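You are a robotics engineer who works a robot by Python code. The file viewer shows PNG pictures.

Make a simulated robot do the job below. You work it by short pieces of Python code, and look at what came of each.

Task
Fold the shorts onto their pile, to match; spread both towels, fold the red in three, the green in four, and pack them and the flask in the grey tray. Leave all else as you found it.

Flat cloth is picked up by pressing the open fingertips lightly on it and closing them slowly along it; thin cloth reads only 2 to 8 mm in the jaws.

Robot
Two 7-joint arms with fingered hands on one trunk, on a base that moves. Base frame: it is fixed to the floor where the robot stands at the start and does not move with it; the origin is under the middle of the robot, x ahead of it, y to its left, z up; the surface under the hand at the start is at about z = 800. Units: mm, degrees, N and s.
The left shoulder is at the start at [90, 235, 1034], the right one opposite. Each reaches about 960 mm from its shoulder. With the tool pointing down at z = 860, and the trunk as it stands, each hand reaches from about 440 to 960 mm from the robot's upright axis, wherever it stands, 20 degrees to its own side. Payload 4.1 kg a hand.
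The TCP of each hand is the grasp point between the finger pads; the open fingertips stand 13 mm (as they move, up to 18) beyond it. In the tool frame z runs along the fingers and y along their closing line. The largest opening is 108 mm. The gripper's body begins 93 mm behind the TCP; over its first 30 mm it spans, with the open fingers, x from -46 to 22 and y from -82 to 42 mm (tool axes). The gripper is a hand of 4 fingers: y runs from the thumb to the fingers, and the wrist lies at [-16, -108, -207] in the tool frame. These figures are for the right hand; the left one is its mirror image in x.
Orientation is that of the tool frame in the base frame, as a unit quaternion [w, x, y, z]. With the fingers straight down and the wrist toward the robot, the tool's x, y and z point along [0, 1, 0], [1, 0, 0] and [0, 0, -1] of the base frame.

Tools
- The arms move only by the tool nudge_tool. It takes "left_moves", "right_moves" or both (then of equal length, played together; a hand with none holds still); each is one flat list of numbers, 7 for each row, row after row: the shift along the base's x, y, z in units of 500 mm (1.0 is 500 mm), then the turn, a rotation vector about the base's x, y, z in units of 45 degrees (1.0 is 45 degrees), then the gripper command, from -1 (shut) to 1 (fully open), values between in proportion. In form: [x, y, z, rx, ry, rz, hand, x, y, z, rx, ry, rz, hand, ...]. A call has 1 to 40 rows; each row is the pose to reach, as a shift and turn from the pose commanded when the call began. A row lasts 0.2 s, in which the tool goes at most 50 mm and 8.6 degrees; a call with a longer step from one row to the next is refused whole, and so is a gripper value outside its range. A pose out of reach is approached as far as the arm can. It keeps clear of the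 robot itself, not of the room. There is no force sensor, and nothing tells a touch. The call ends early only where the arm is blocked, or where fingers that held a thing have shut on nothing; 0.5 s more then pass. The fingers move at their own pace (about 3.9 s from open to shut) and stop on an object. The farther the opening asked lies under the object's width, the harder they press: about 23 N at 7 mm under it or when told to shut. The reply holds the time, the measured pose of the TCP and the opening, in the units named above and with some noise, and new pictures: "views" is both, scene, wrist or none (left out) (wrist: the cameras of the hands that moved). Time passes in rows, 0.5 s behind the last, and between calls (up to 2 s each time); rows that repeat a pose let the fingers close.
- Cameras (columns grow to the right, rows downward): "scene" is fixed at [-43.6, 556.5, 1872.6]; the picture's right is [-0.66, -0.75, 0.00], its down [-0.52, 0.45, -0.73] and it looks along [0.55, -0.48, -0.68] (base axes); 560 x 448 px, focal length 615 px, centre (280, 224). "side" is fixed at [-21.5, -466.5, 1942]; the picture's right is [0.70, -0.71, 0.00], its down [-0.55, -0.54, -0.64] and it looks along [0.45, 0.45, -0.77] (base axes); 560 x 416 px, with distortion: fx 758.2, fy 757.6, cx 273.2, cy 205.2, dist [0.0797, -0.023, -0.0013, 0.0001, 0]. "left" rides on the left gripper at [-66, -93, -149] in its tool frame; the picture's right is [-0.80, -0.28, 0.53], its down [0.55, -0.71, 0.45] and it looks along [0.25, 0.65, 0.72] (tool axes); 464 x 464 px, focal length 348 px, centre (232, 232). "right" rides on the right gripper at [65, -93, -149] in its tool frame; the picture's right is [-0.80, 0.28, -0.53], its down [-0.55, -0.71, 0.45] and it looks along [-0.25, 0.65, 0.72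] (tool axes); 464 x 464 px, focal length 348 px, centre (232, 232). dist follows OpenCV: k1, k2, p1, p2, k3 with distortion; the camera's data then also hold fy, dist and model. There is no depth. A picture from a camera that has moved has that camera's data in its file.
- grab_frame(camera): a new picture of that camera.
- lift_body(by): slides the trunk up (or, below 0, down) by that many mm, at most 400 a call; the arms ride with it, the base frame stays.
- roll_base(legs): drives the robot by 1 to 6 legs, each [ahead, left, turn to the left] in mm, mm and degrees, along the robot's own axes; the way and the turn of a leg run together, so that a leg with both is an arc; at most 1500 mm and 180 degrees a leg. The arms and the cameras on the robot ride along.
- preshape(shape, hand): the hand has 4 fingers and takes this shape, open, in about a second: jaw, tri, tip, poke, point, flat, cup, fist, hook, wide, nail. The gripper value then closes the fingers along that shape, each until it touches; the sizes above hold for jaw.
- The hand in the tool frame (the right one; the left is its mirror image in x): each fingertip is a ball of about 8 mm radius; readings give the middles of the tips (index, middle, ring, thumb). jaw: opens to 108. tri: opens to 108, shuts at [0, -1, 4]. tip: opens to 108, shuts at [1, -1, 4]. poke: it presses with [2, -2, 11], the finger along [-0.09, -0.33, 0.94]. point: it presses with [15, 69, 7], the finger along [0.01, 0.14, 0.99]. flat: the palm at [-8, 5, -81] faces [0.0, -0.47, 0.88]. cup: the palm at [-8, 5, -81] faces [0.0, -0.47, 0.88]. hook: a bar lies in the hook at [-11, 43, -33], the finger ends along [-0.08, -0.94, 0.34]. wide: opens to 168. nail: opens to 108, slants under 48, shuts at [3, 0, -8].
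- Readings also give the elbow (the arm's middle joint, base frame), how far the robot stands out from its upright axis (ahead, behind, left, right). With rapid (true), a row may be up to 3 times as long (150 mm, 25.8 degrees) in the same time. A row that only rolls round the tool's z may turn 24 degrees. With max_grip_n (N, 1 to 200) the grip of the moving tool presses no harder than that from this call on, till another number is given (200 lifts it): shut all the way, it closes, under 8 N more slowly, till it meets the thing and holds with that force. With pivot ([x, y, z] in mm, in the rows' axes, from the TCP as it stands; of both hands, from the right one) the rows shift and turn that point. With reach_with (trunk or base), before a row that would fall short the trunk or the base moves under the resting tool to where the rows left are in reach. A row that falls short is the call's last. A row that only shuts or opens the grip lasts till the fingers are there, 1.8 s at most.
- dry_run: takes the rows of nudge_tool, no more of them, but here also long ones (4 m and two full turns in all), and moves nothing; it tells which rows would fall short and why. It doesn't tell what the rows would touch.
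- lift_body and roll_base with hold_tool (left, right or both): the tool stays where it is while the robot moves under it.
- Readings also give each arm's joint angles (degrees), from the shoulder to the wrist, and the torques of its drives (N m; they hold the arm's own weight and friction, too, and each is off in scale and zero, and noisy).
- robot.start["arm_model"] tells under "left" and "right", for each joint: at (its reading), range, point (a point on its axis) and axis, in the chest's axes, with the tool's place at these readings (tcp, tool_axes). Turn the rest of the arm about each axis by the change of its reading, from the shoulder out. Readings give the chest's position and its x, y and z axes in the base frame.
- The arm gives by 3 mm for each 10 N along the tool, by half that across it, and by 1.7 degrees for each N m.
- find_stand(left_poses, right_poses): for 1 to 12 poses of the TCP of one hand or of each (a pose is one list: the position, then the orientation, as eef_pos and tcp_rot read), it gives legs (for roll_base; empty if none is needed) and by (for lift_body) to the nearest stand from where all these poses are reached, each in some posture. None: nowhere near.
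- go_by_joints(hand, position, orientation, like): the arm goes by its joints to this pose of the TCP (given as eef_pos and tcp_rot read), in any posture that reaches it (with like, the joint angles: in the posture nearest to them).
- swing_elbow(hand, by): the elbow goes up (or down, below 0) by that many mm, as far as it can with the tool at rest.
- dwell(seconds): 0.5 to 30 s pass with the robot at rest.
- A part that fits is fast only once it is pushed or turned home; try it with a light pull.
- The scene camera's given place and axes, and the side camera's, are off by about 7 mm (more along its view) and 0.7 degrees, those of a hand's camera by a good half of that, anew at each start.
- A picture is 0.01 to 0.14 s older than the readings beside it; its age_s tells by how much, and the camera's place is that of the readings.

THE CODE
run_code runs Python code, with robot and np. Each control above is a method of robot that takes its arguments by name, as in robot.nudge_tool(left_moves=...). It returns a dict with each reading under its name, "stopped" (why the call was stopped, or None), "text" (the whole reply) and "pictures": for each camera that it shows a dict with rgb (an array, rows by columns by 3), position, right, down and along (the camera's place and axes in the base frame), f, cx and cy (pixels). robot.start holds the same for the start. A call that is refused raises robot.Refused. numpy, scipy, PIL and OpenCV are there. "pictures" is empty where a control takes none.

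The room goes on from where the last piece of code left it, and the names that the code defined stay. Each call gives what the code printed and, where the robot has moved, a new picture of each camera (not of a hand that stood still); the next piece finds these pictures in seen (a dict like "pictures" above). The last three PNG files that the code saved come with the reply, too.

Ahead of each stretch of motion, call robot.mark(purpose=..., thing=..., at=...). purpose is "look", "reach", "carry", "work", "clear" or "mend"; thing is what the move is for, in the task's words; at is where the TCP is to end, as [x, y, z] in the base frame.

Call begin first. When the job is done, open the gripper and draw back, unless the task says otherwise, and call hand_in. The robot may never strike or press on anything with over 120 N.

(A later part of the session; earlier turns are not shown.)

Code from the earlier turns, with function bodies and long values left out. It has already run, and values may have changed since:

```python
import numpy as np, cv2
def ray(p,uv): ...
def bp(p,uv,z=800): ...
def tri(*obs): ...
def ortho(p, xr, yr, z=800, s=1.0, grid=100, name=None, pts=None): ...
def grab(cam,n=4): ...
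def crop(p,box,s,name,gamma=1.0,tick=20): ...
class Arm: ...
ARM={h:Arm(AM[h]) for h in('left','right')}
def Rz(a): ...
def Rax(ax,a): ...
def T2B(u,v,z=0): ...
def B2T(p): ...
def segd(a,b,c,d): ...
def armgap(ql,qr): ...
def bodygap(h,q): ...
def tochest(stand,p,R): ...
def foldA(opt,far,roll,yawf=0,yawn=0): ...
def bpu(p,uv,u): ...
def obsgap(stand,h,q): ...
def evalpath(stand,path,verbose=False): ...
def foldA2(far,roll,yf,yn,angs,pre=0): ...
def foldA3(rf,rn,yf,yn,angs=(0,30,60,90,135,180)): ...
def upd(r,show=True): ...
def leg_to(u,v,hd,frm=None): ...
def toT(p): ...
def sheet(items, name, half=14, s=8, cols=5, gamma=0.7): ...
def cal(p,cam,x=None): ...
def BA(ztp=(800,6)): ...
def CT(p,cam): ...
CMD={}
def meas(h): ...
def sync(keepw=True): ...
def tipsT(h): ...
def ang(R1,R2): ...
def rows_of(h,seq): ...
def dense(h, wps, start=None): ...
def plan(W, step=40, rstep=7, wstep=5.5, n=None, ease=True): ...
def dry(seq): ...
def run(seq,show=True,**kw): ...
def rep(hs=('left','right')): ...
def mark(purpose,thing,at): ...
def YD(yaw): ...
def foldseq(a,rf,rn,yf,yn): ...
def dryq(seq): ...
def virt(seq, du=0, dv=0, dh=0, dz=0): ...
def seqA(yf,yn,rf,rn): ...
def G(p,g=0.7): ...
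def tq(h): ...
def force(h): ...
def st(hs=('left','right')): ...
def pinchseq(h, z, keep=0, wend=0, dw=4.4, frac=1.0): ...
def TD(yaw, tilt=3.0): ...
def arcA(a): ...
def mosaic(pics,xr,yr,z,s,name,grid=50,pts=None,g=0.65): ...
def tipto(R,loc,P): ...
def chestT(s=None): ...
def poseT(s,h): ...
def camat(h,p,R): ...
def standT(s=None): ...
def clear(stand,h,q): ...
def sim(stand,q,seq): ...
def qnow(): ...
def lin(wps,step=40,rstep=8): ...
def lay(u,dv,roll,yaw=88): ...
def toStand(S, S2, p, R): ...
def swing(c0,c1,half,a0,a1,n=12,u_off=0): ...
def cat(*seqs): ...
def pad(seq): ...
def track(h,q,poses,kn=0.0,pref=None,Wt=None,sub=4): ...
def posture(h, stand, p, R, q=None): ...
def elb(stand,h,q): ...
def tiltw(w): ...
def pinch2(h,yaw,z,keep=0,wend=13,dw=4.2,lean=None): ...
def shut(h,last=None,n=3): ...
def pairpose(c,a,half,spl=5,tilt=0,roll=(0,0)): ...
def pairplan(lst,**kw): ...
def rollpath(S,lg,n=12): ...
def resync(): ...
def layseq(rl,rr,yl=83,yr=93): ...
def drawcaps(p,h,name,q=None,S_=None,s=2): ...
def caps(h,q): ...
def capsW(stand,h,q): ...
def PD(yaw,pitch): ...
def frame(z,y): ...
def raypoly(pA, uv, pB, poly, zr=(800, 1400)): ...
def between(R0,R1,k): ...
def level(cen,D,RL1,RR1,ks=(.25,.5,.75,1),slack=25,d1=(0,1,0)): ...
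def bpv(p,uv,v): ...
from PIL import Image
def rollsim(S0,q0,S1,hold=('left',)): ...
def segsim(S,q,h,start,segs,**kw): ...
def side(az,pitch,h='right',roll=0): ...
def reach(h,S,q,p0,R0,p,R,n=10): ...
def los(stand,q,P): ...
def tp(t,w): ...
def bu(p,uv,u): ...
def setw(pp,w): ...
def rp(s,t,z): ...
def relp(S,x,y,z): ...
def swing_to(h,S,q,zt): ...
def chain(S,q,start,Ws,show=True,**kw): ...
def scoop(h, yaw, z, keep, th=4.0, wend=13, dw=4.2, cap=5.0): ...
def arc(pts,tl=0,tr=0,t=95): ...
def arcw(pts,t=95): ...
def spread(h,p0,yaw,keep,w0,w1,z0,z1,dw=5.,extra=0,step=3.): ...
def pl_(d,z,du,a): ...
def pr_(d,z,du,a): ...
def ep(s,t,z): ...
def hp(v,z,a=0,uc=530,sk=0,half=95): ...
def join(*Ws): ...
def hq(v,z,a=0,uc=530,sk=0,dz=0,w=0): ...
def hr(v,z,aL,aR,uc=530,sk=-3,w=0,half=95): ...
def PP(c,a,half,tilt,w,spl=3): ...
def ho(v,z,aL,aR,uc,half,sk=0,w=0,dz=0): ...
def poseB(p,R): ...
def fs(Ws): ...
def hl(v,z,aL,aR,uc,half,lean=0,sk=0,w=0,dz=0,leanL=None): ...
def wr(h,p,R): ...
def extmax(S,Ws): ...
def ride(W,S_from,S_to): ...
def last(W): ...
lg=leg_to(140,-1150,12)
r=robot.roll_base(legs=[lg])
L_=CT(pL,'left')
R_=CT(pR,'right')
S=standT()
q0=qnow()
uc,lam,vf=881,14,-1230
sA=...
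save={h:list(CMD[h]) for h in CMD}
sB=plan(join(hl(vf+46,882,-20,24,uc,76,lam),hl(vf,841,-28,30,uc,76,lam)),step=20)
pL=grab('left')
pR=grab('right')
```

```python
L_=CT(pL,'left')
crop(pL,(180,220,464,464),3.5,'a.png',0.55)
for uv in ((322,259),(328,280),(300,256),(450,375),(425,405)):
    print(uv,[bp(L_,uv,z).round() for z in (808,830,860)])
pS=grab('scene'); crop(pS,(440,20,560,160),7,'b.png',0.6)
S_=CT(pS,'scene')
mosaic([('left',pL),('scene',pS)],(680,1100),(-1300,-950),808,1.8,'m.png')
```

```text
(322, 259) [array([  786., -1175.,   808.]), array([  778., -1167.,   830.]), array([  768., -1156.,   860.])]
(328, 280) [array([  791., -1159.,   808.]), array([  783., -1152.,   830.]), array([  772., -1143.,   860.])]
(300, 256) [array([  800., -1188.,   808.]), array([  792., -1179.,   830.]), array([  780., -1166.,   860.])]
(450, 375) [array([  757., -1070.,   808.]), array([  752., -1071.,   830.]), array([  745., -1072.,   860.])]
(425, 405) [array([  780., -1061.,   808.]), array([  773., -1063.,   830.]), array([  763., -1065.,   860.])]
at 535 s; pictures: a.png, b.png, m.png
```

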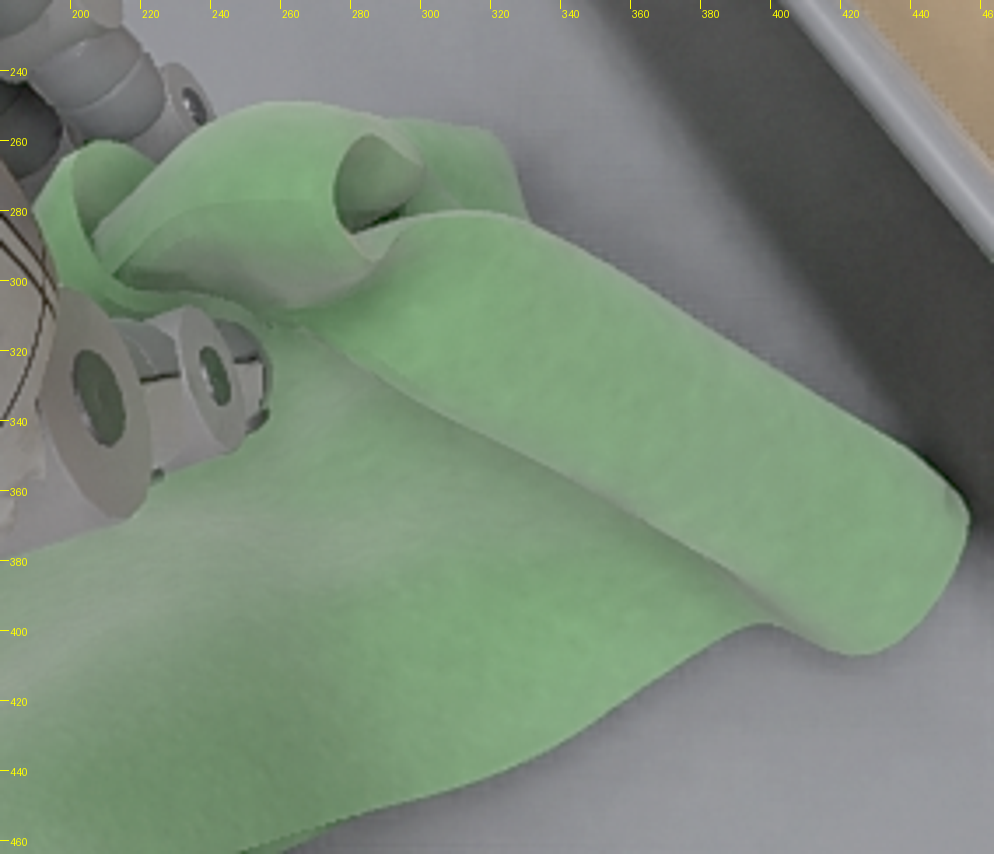

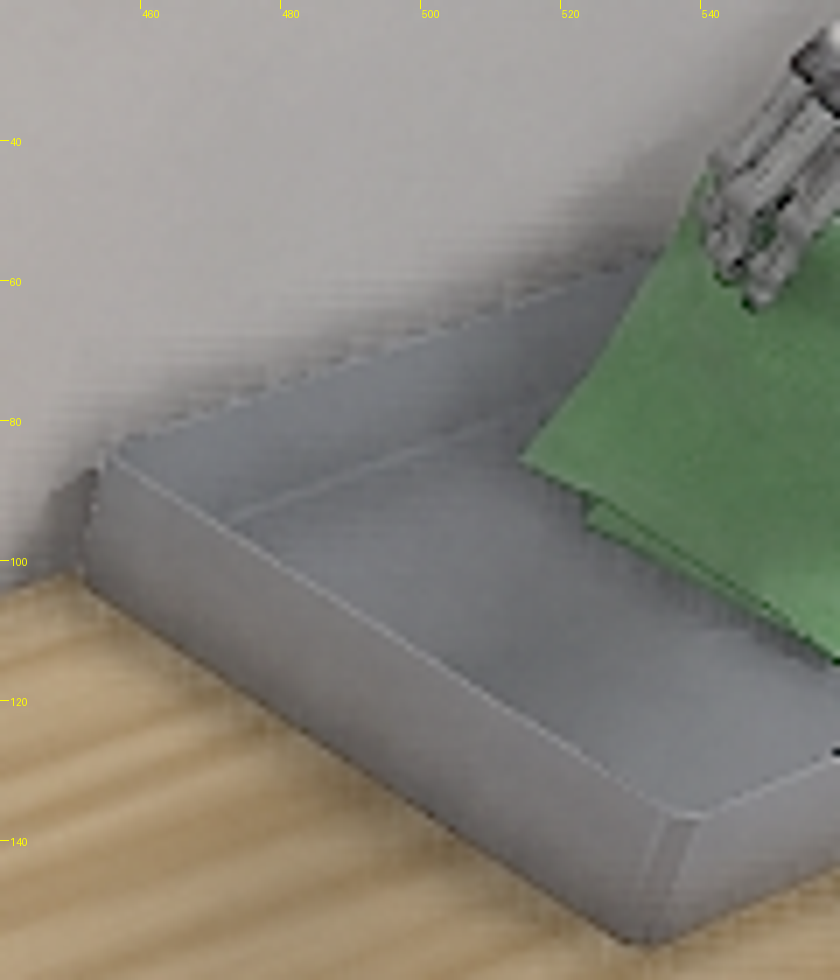

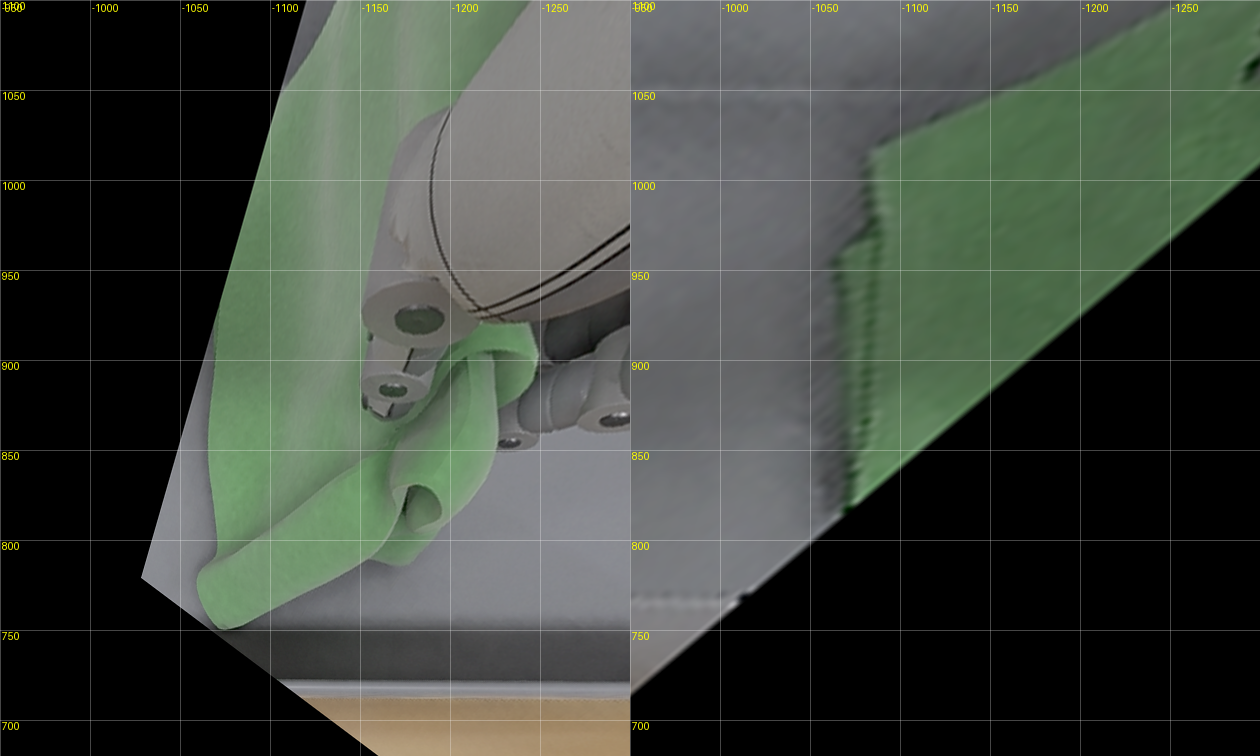

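```python
s=plan(hl(-1190,920,-15,19,uc,76,lam),step=16); run(s)
pL=grab('left');pR=grab('right'); L_=CT(pL,'left')
crop(pL,(180,220,464,464),3.5,'a.png',0.55)
Image.fromarray(np.hstack([G(pL,.6)['rgb'],G(pR,.6)['rgb']])).resize((1392,696),Image.LANCZOS).save('w.png')
pS=grab('scene')
mosaic([('left',pL),('scene',pS)],(680,1100),(-1300,-950),808,1.8,'m.png')
```

```text
t 536.6 chest z 1180.2
  left [  805.8 -1189.8   919.6] err [ 0.8  0.2 -0.4] 0.4deg w 8.8 q [ 84.  16. -75.  83.  79. -62. -20.] elb [ 561.2 -858.  1161. ]
  right [  956.5 -1190.3   918.8] err [-0.5 -0.3 -1.2] 0.1deg w 7.8 q [ 58.  42. -36.  67. 104. -62. -68.] elb [  611.  -1492.8  1071. ]
at 537 s; pictures: scene, right, left, side, a.png, w.png, m.png
```

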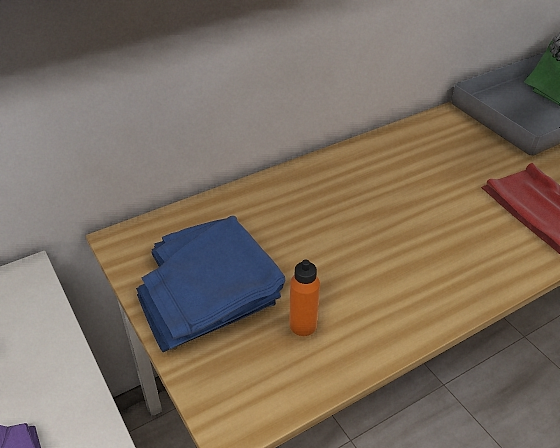

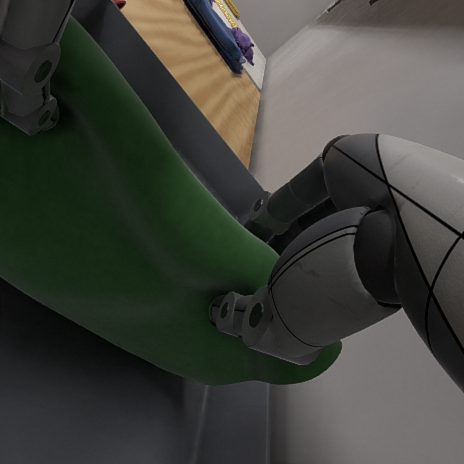

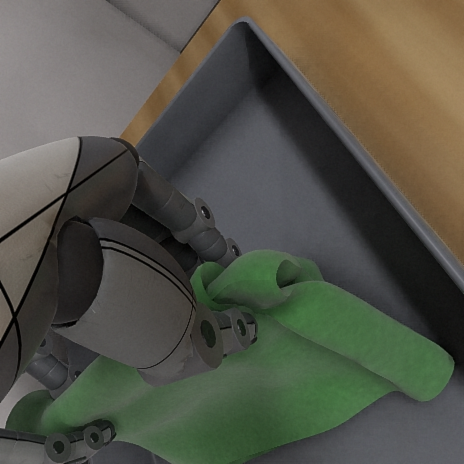

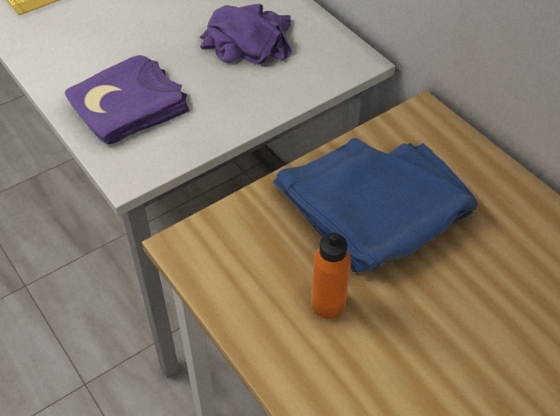

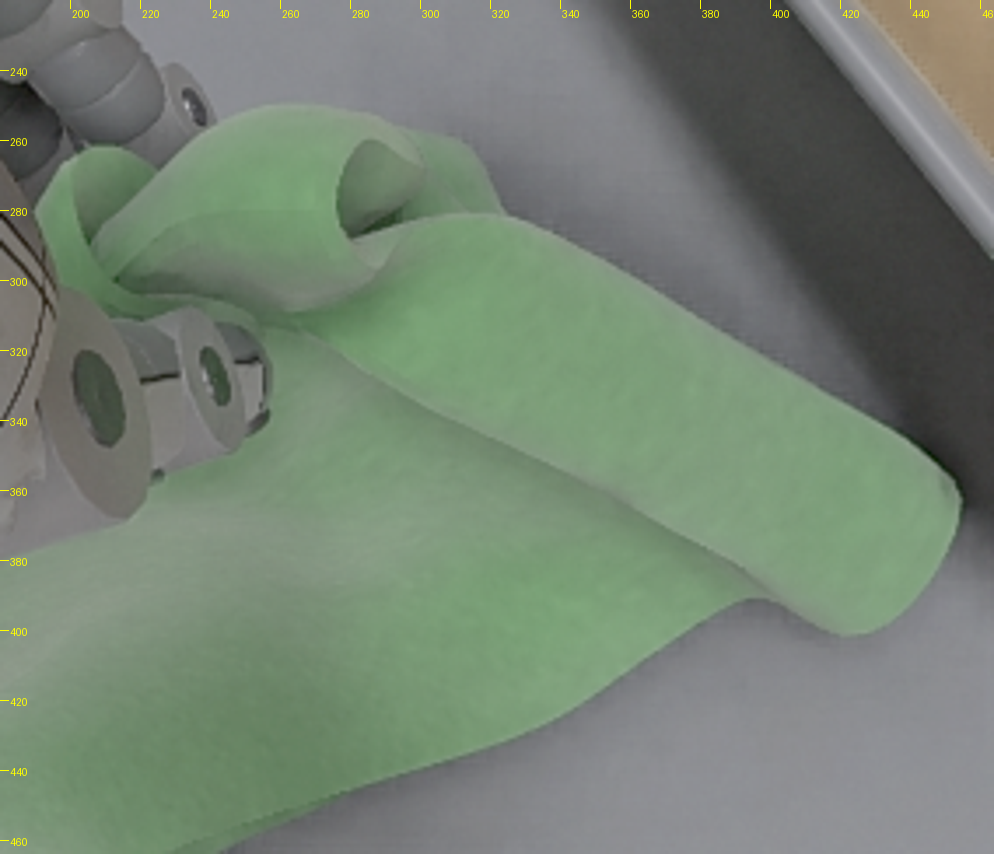

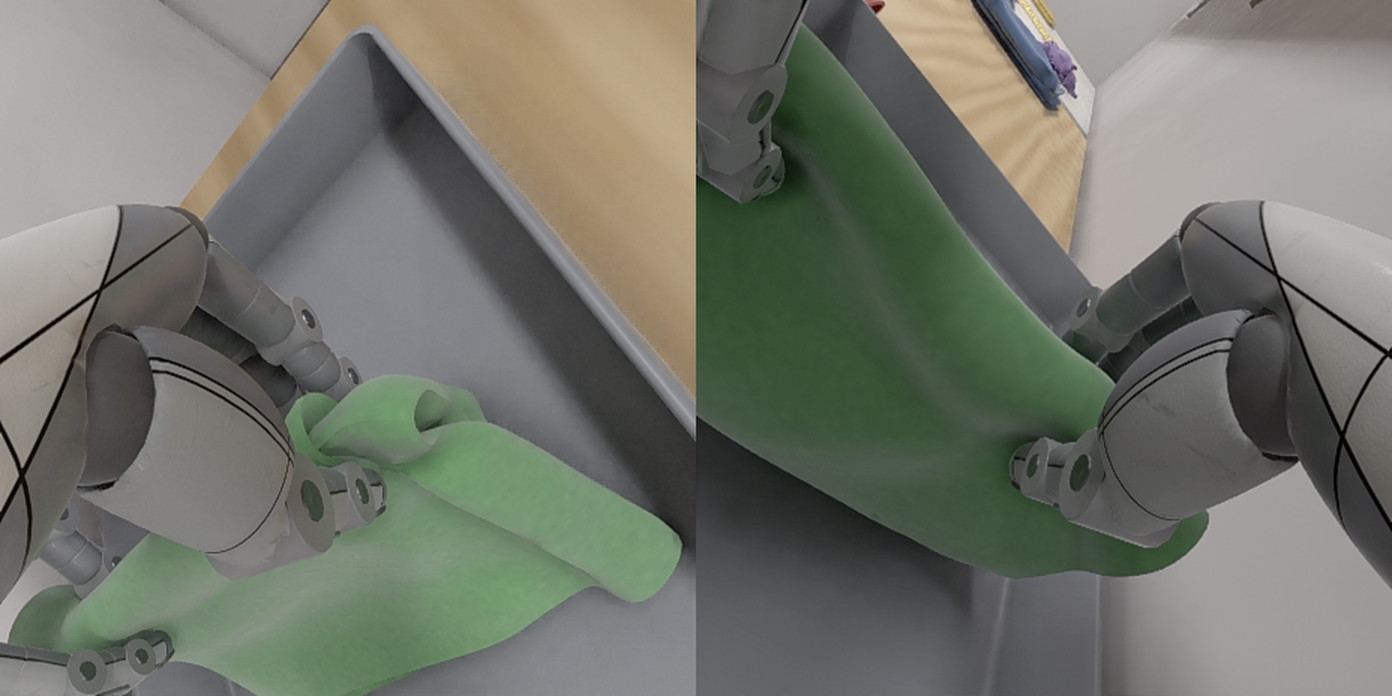

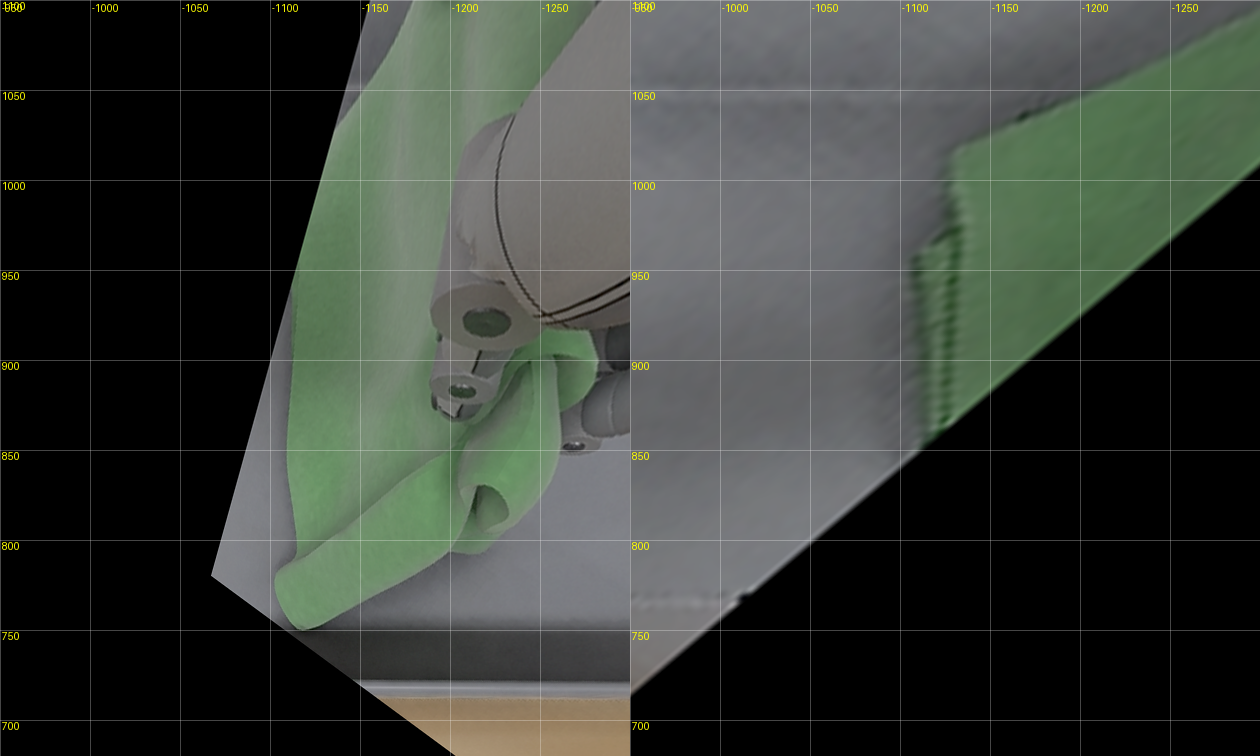

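```python
S=standT(); q0=qnow()
W1=hl(-1228,893,-20,23,uc,76,lam); W2=hl(-1258,842,-26,25,uc,76,lam+1)
chain(S,q0,CMD,[W1,W2],step=16)
s=plan(W1,step=14); print(dryq(plan(join(W1,W2))))
run(s)
pL=grab('left');pR=grab('right'); L_=CT(pL,'left')
Image.fromarray(np.hstack([G(pL,.6)['rgb'],G(pR,.6)['rgb']])).resize((1392,696),Image.LANCZOS).save('w.png')
```

```text
4 {'err': 0, 'table': 136, 'arms': 65, 'body': 271, 'flask': 863, 'ext': 685} [([85, 7, -78, 73, 77, -63, -19], [565, -919, 1151]), ([54, 41, -31, 60, 109, -66, -79], [605, -1498, 1056])]
     5 {'err': 0, 'table': 81, 'arms': 62, 'body': 234, 'flask': 915, 'ext': 702} [([85, -3, -83, 61, 74, -63, -19], [554, -982, 1127]), ([52, 39, -28, 51, 111, -69, -91], [600, -1491, 1037])]
every row is in reach
t 538.3 chest z 1179.6
  left [  806.  -1227.8   892.5] err [ 1.   0.2 -0.5] 0.2deg w 8.6 q [ 86.   8. -79.  74.  78. -63. -19.] elb [ 564.  -915.4 1156. ]
  right [  956.7 -1228.6   891.6] err [-0.3 -0.6 -1.4] 0.5deg w 7.8 q [ 54.  43. -33.  62. 110. -64. -78.] elb [  601.  -1505.7  1057. ]
at 538 s; pictures: scene, right, left, side, w.png
```

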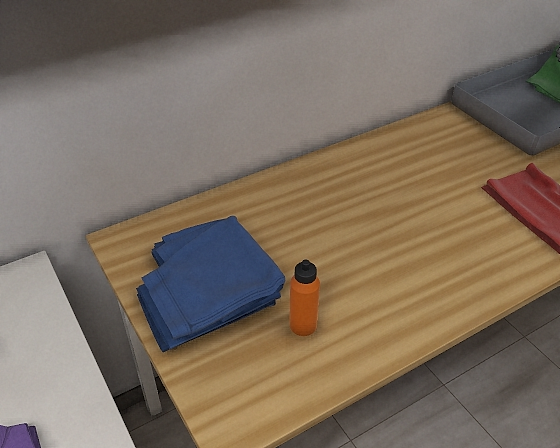

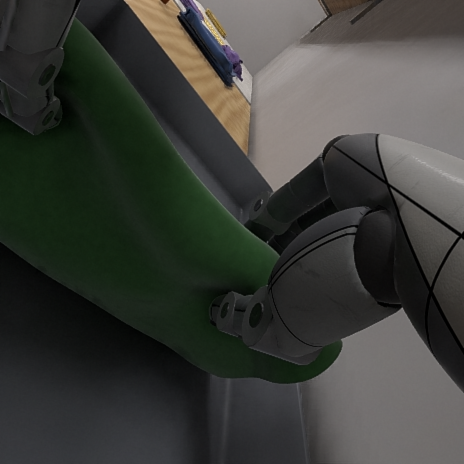

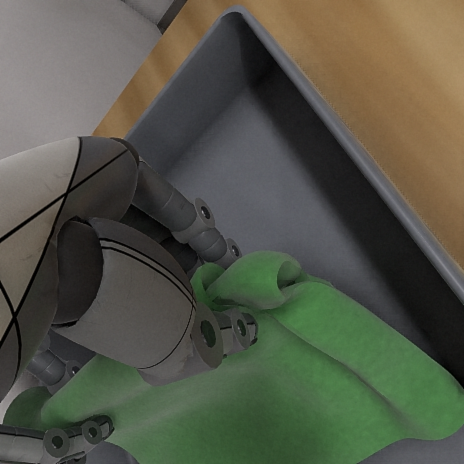

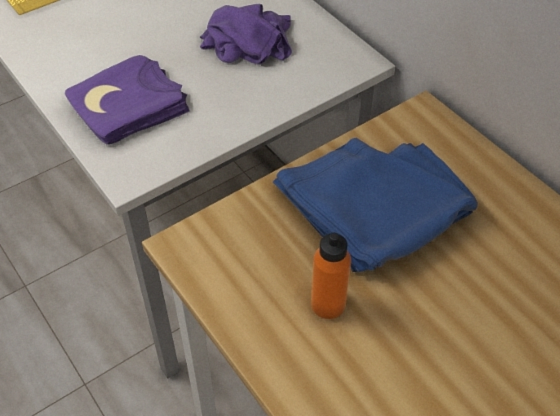

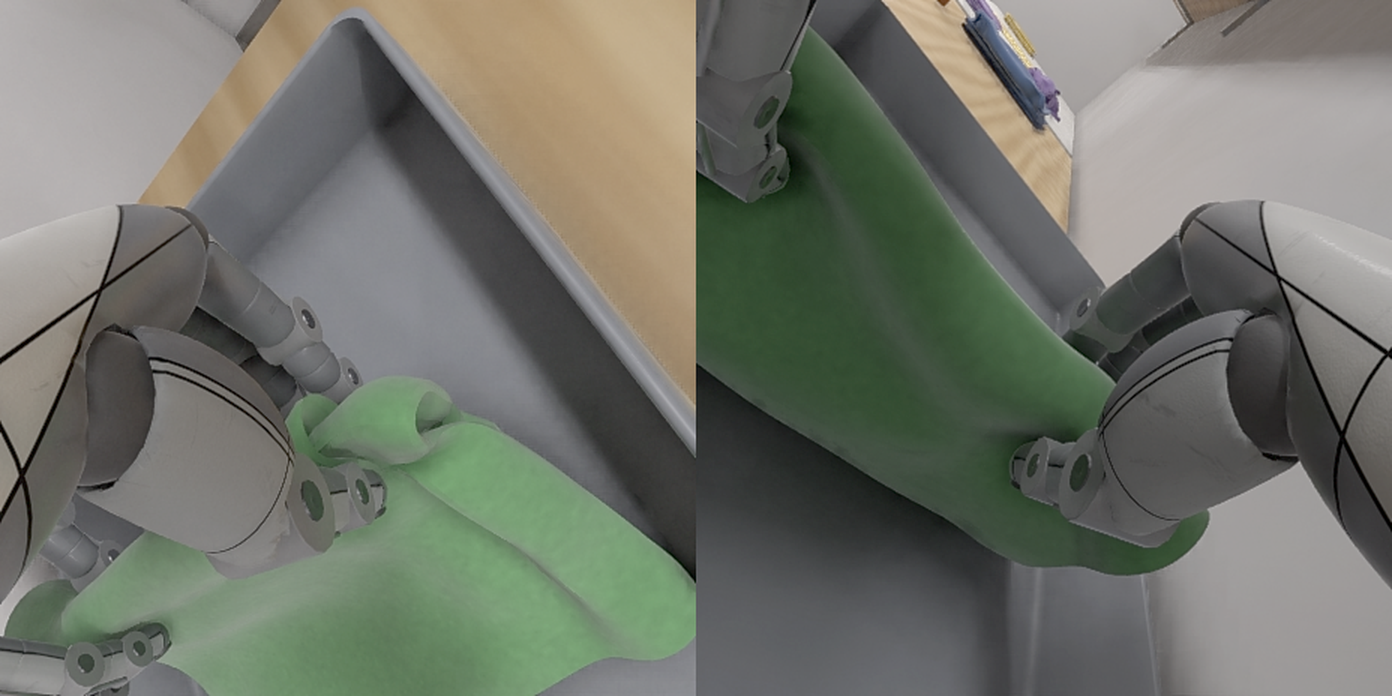

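```python
S=standT(); q0=qnow()
W2=join(hl(-1245,862,-28,27,uc,76,lam+1),hl(-1256,835,-35,30,uc,76,lam+1))
chain(S,q0,CMD,[W2],step=16)
s=plan(W2,step=15); print(dryq(s))
run(s); st()
pL=grab('left');pR=grab('right'); pS=grab('scene')
Image.fromarray(np.hstack([G(pL,.6)['rgb'],G(pR,.6)['rgb']])).resize((1392,696),Image.LANCZOS).save('w.png')
mosaic([('left',pL),('scene',pS)],(680,1100),(-1400,-1050),812,1.8,'m.png')
```

```text
6 {'err': 0, 'table': 66, 'arms': 60, 'body': 207, 'flask': 918, 'ext': 714} [([88, -10, -86, 50, 76, -68, -20], [541, -1030, 1131]), ([54, 37, -25, 42, 115, -73, -99], [606, -1474, 1038])]
every row is in reach
t 540.3 chest z 1180.4
  left [  806.1 -1256.9   835.9] err [ 1.1 -0.9  0.9] 0.4deg w 7.1 q [ 90.  -8. -90.  52.  79. -66. -19.] elb [  542.8 -1027.6  1144. ]
  right [  956.5 -1257.    833.7] err [-0.5 -1.  -1.3] 0.2deg w 8.0 q [ 53.  38. -25.  45. 115. -72. -97.] elb [  599.9 -1481.5  1035. ]
  left cmd z 835.0 err [ 1.1 -0.9  0.9] w 7.1 tipz [4.2, 4.6, -0.1, 3.7] F [-6.5 -0.3 37.2]
  right cmd z 835.0 err [-0.5 -1.  -1.3] w 8.0 tipz [5.1, 5.1, 1.4, 2.6] F [ 7.8 -4.7 32.2]
at 540 s; pictures: scene, right, left, side, w.png, m.png
```

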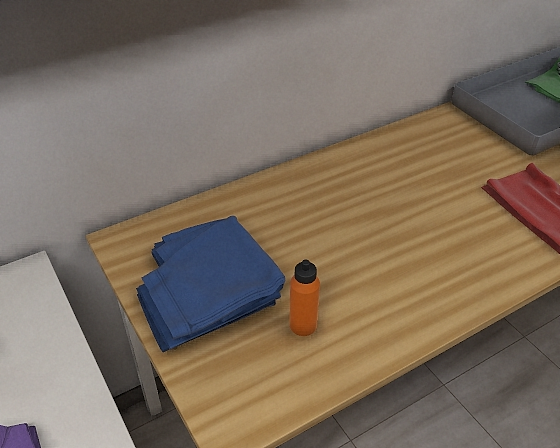

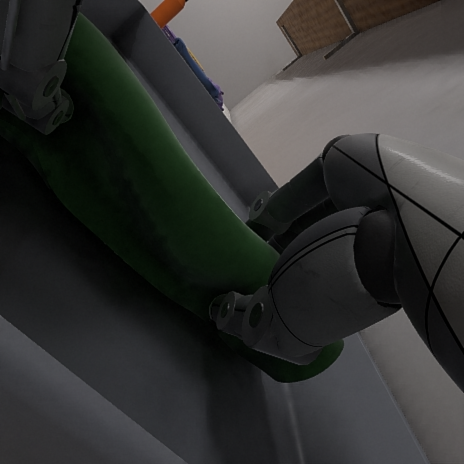

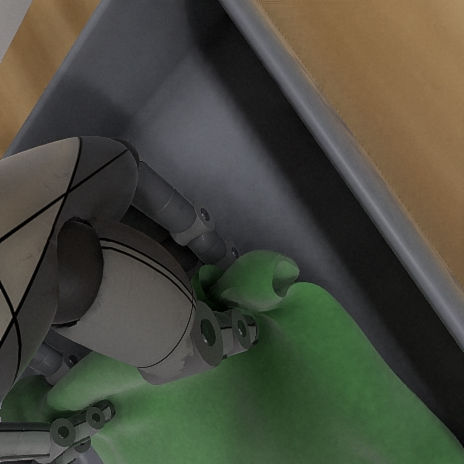

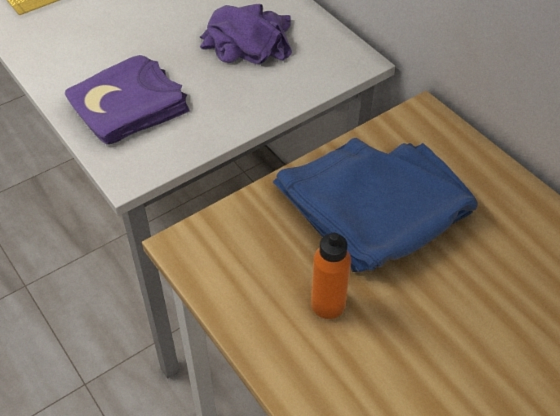

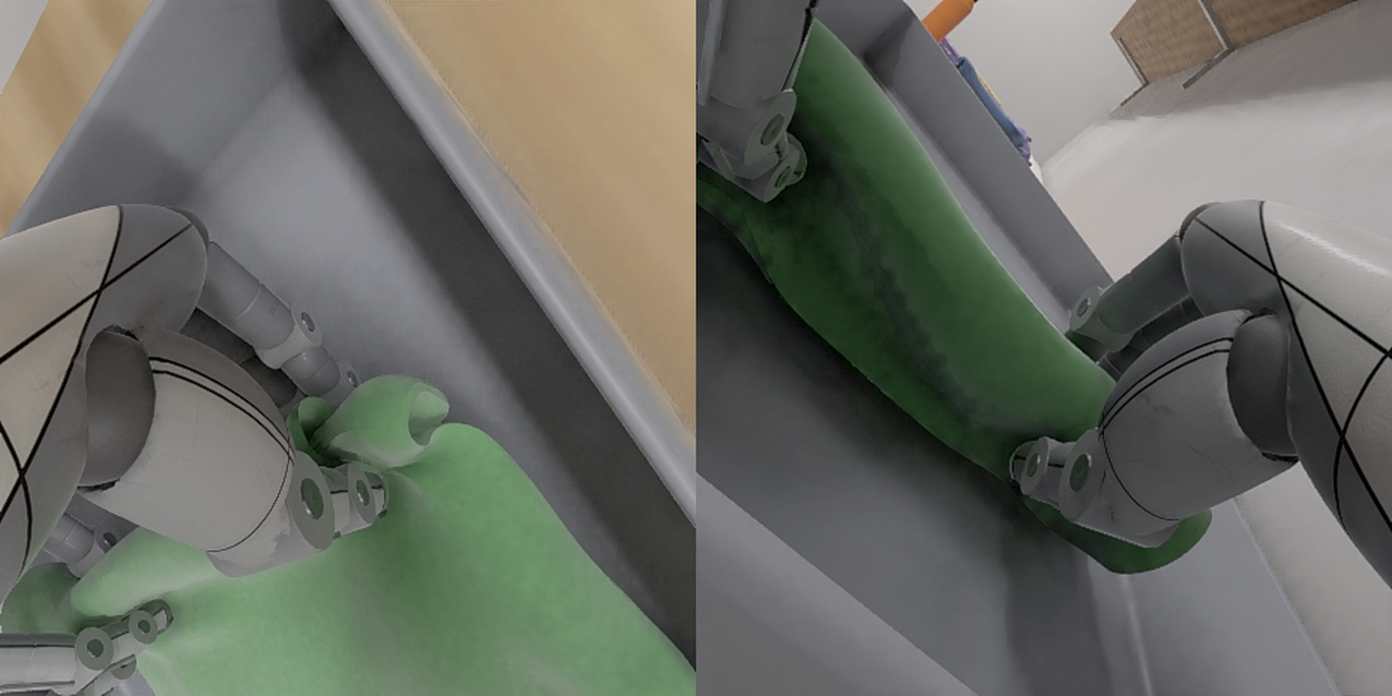

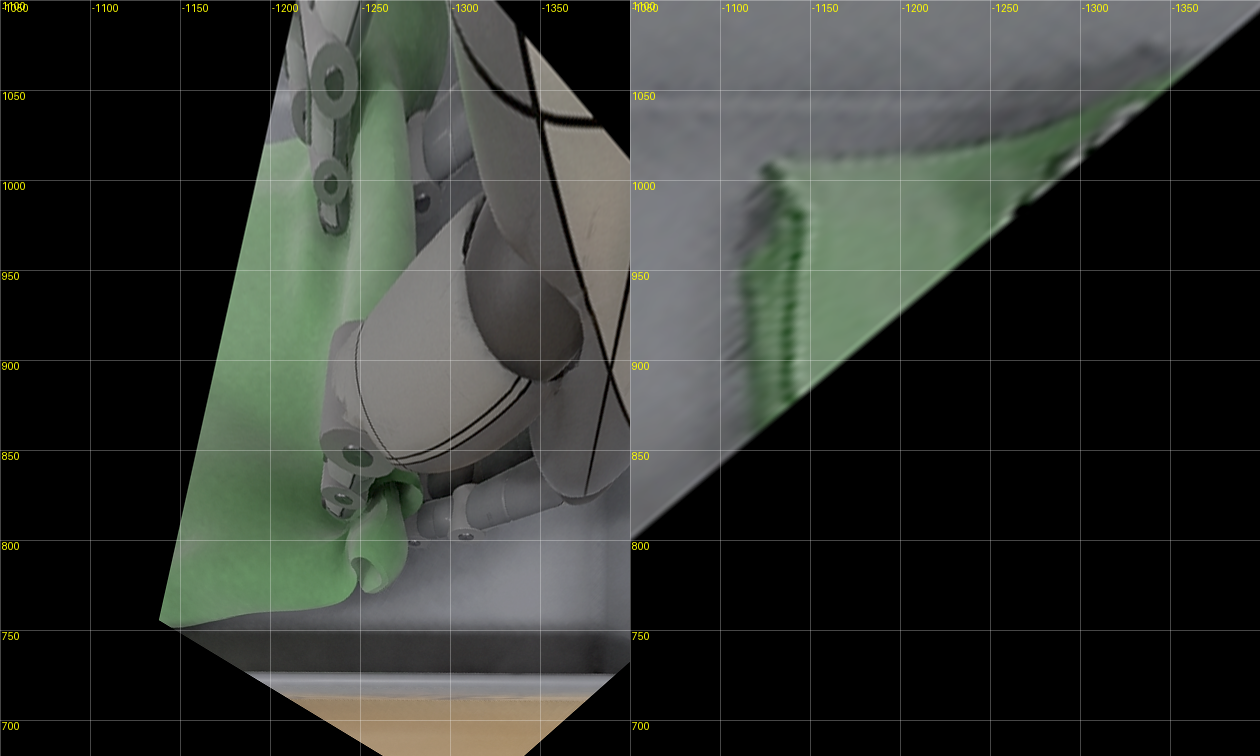

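```python
mark('clear','green towel',[881,-1285,890])
seq={}
for h in('left','right'):
    p,R,w=CMD[h]; rows=[]
    for wi,dz in ((14,0),(20,.7),(26,1.5),(32,2.3),(38,3),(42,3.5)): rows.append((p+[0,0,dz],R,wi))
    p1=p+[0,0,3.5]
    for k,wi in ((10,44),(24,44),(40,44),(54,44)): rows.append((p1-R[:,2]*k,R,wi))
    seq[h]=rows
print(sim(standT(),qnow(),seq)[0],dryq(seq))
run(seq)
pL=grab('left');pR=grab('right'); pS=grab('scene')
Image.fromarray(np.hstack([G(pL,.6)['rgb'],G(pR,.6)['rgb']])).resize((1392,696),Image.LANCZOS).save('w.png')
mosaic([('left',pL),('scene',pS)],(680,1100),(-1400,-1050),812,1.8,'m.png')
```

```text
{'err': 0, 'flask': 982, 'table': 66, 'shelf': 386, 'wall': 88, 'arms': 56, 'body': 198, 'ext': 714} left hand would fall short: row 10 (row 10: the arm would meet the robot's body; short by 11.0 mm and 0.0 degrees; no clear posture reaches the last p
!! None | ["left hand out of reach, approached as far as the arm can: row 10 (row 10: the arm would meet the robot's body; short by 11.0 mm and 0.0 degrees)"]
t 545.6 chest z 1179.5
  left [  795.  -1280.3   872.4] err [ 1.5  6.7 -8.8] 0.2deg w 43.0 q [ 94.  -9. -87.  54.  80. -69. -17.] elb [  541.7 -1039.   1165. ]
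  right [  944.1 -1282.5   883.5] err [-0.8  0.5 -0.2] 0.2deg w 42.0 q [ 50.  45. -26.  58. 118. -70. -89.] elb [  583.1 -1531.1  1044. ]
at 546 s; pictures: scene, right, left, side, w.png, m.png
```

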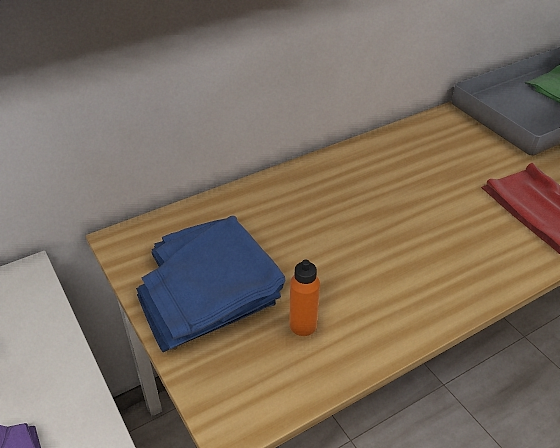

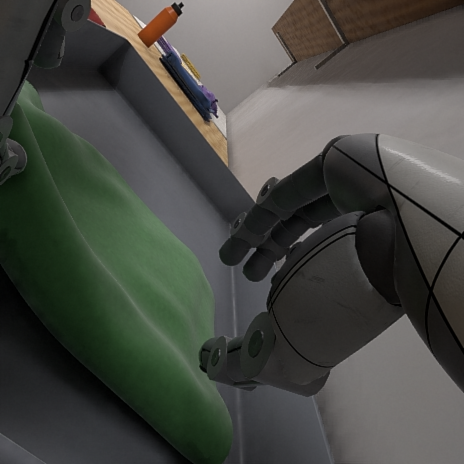

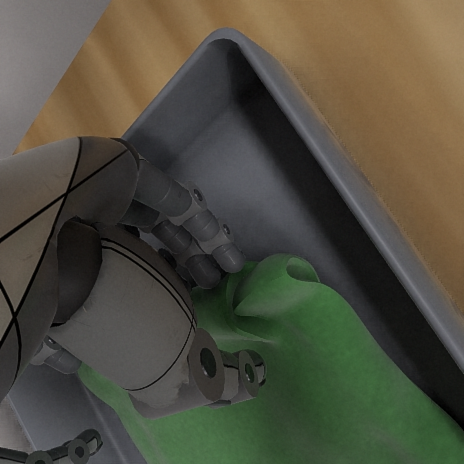

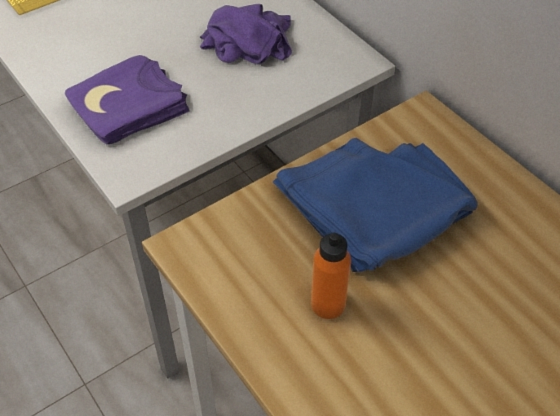

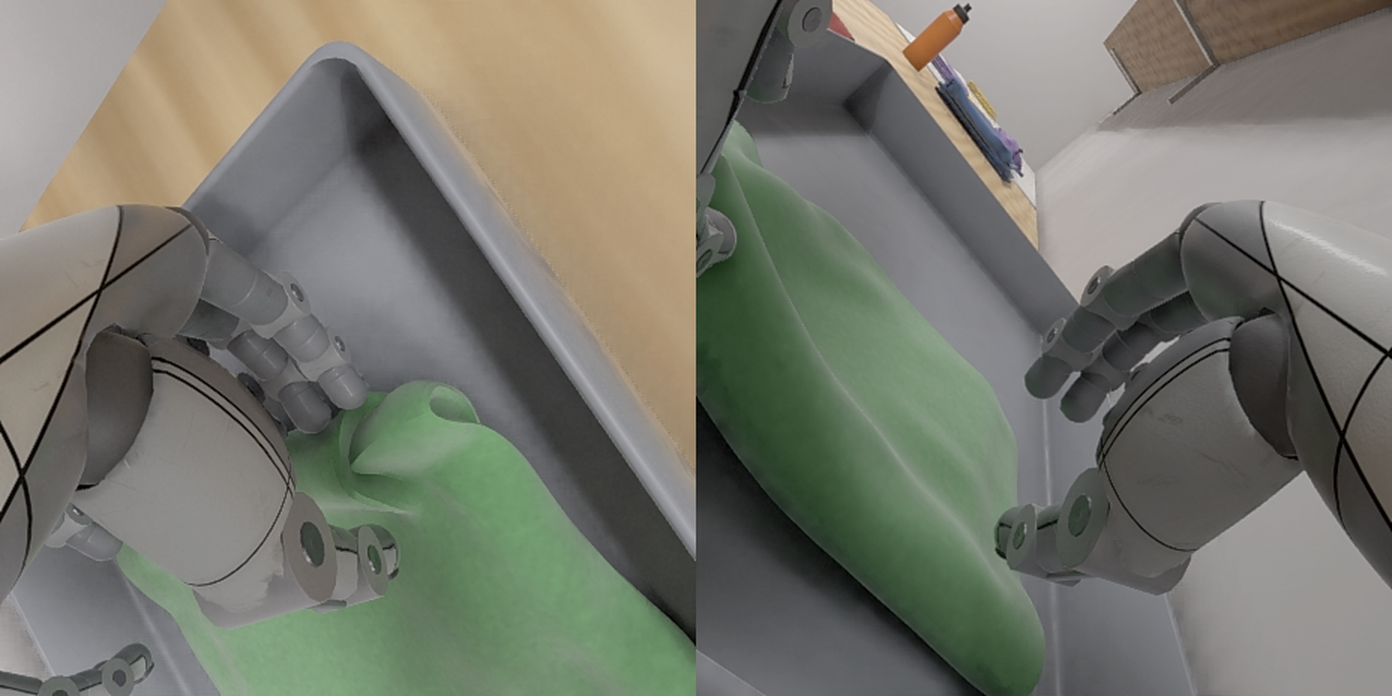

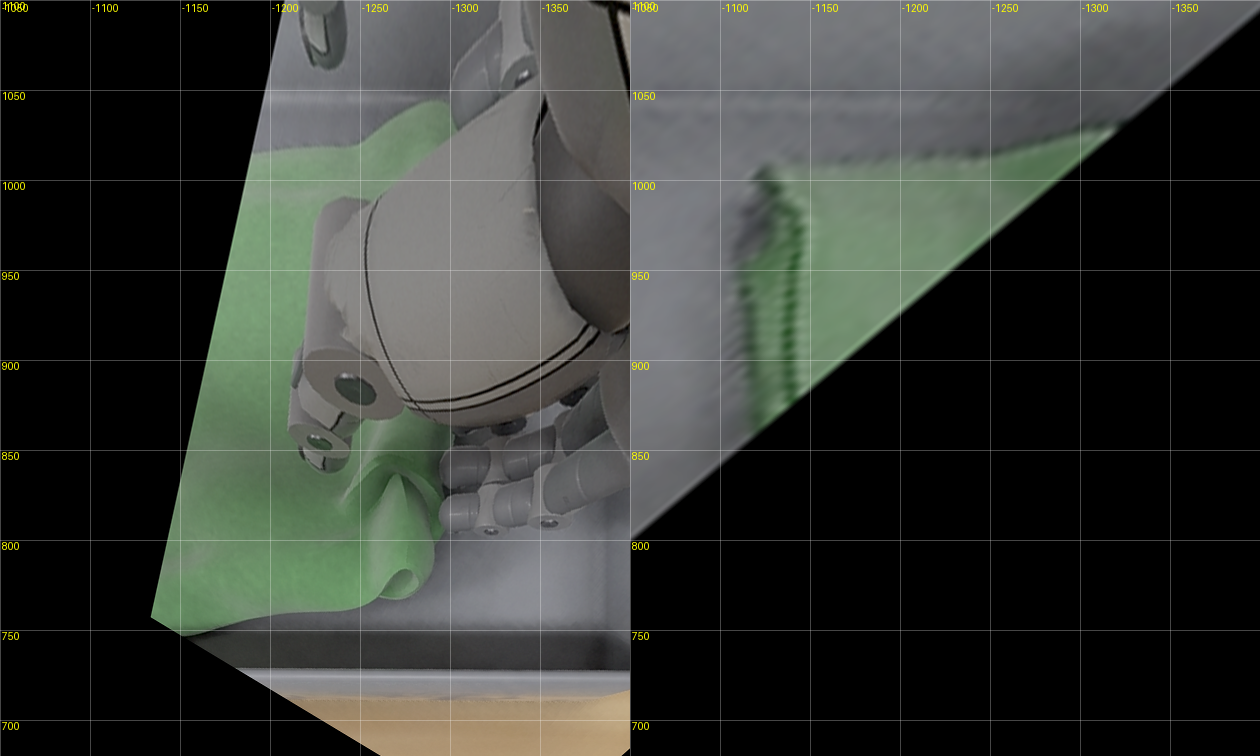

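```python
sync(); CMD['left'][2]=CMD['right'][2]=44.
S=standT(); q0=qnow()
for Sp in ((-80,-740,8),(-80,-700,10),(-60,-720,14)):
  for St in ((150,-1000,17),):
    Sp4=(*Sp,S[3]); St4=(*St,S[3]); print(Sp,St)
    Wp=hl(-723,965,3,3,531,78,0,sk=-3,w=90)
    W1=join(hl(-1250,935,-18,18,850,78,10,w=55),ride(Wp,Sp4,S)); print([W1[h][-1][0].round() for h in W1])
    q,_=chain(S,q0,CMD,[W1],step=35)
    Wh=hl(-925,985,3,3,884,78,0)
    q,_=chain(Sp4,q,last(Wp),[hl(-723,820,2,2,531,78,0,sk=-3,w=90),join(hl(-723,900,3,3,535,78,0,sk=-3),ride(Wh,St4,Sp4))],step=35)
    q,_=chain(St4,q,last(Wh),[join(hl(-935,895,3,3,884,78,0),hl(-985,825,3,3,884,78,0)),hl(-1030,825,2,2,884,78,0,w=90)],step=25)
```

```text
(-80, -740, 8) (150, -1000, 17)
[array([  670., -1105.,   965.]), array([  826., -1106.,   965.])]
     10 {'err': 0, 'table': 121, 'arms': 60, 'body': 219, 'flask': 696, 'ext': 690} [([73, 40, -63, 112, 97, -59, -19], [502, -697, 1144]), ([65, 45, -51, 93, 94, -66, -25], [628, -1489, 1118])]
     6 {'err': 0, 'table': 72, 'arms': 72, 'body': 305, 'flask': 381, 'ext': 613} [([62, 35, -71, 106, 85, -52, -26], [291, -317, 1061]), ([56, 39, -56, 86, 87, -58, -33], [375, -1084, 1046])]
     22 {'err': 0, 'table': 72, 'arms': 72, 'body': 306, 'flask': 382, 'ext': 690} [([81, 21, -57, 72, 106, -72, -45], [354, -431, 1156]), ([73, 38, -47, 58, 99, -74, -45], [415, -1043, 1150])]
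     9 {'err': 0, 'table': 77, 'arms': 74, 'body': 262, 'flask': 630, 'ext': 700} [([72, 8, -63, 60, 97, -63, -53], [527, -695, 1070]), ([61, 36, -46, 53, 98, -67, -59], [667, -1242, 1071])]
     18 {'err': 0, 'table': 77, 'arms': 72, 'body': 239, 'flask': 678, 'ext': 700} [([73, 2, -61, 56, 94, -64, -51], [531, -736, 1070]), ([59, 40, -44, 55, 98, -70, -60], [661, -1272, 1069])]
(-80, -700, 10) (150, -1000, 17)
[array([  672., -1164.,   965.]), array([  828., -1170.,   965.])]
     10 {'err': 0, 'table': 121, 'arms': 60, 'body': 219, 'flask': 741, 'ext': 689} [([76, 32, -65, 108, 94, -59, -17], [528, -745, 1141]), ([62, 52, -48, 97, 97, -66, -27], [607, -1538, 1120])]
     6 {'err': 0, 'table': 72, 'arms': 72, 'body': 297, 'flask': 372, 'ext': 600} [([65, 27, -73, 101, 84, -52, -24], [299, -312, 1057]), ([52, 46, -53, 90, 89, -58, -35], [368, -1077, 1048])]
     22 {'err': 0, 'table': 72, 'arms': 72, 'body': 298, 'flask': 373, 'ext': 690} [([81, 21, -57, 72, 106, -72, -45], [343, -376, 1155]), ([73, 38, -46, 58, 99, -74, -45], [425, -986, 1150])]
     9 {'err': 0, 'table': 77, 'arms': 74, 'body': 262, 'flask': 630, 'ext': 700} [([71, 8, -62, 60, 97, -64, -53], [527, -695, 1069]), ([61, 36, -46, 53, 98, -67, -59], [666, -1242, 1071])]
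     18 {'err': 0, 'table': 77, 'arms': 72, 'body': 239, 'flask': 678, 'ext': 700} [([73, 2, -61, 56, 94, -64, -51], [531, -736, 1069]), ([59, 40, -44, 55, 97, -70, -60], [661, -1272, 1069])]
(-60, -720, 14) (150, -1000, 17)
[array([  651., -1180.,   965.]), array([  806., -1197.,   965.])]
     10 {'err': 0, 'table': 121, 'arms': 59, 'body': 219, 'flask': 750, 'ext': 689} [([76, 31, -65, 110, 95, -59, -18], [532, -754, 1139]), ([58, 58, -47, 105, 95, -63, -20], [587, -1575, 1122])]
     6 {'err': 0, 'table': 72, 'arms': 72, 'body': 281, 'flask': 376, 'ext': 568} [([65, 26, -74, 103, 84, -53, -25], [294, -314, 1055]), ([49, 51, -53, 98, 86, -55, -28], [395, -1103, 1050])]
     23 {'err': 0, 'table': 72, 'arms': 72, 'body': 282, 'flask': 377, 'ext': 690} [([81, 21, -57, 72, 105, -73, -45], [340, -367, 1154]), ([73, 38, -47, 58, 99, -74, -45], [464, -970, 1151])]
     9 {'err': 0, 'table': 77, 'arms': 74, 'body': 261, 'flask': 630, 'ext': 700} [([71, 8, -62, 60, 97, -64, -53], [527, -695, 1069]), ([61, 36, -46, 53, 98, -67, -59], [667, -1242, 1072])]
     18 {'err': 0, 'table': 77, 'arms': 72, 'body': 239, 'flask': 678, 'ext': 700} [([73, 2, -61, 56, 93, -64, -51], [531, -737, 1069]), ([59, 40, -44, 55, 98, -69, -60], [661, -1272, 1069])]
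at 546 s; pictures: none, as the robot has not moved
```

```python
Sp=(-80,-740,8); Sp4=(*Sp,S[3])
Wp=hl(-723,965,3,3,531,78,0,sk=-3,w=90)
W1=join(hl(-1250,940,-16,16,850,78,10,w=55),ride(Wp,Sp4,S))
s=plan(W1,step=32); n=len(s['left']); print(n,dryq(s))
mark('reach','red towel',[531,-723,822])
k=5
run({h:s[h][:k] for h in s}); gL1=grab('left'); gR1=grab('right')
rest={h:s[h][k:] for h in s}
Image.fromarray(np.hstack([G(gL1,.6)['rgb'],G(gR1,.6)['rgb']])).resize((1392,696),Image.LANCZOS).save('w.png')
mosaic([('left',gL1),('right',gR1)],(680,1100),(-1400,-1050),815,1.8,'m.png')
```

```text
11 every row is in reach
t 547.8 chest z 1177.6
  left [  757.1 -1228.2   949.1] err [0.2 1.2 0.2] 0.3deg w 60.9 q [ 90.  17. -76.  88.  88. -60. -14.] elb [ 564.6 -865.5 1196. ]
  right [  915.  -1228.3   949.1] err [-0.2  0.4  0.4] 0.2deg w 60.9 q [ 58.  50. -39.  78. 106. -66. -56.] elb [  598.8 -1539.5  1096. ]
at 548 s; pictures: scene, right, left, side, w.png, m.png
```

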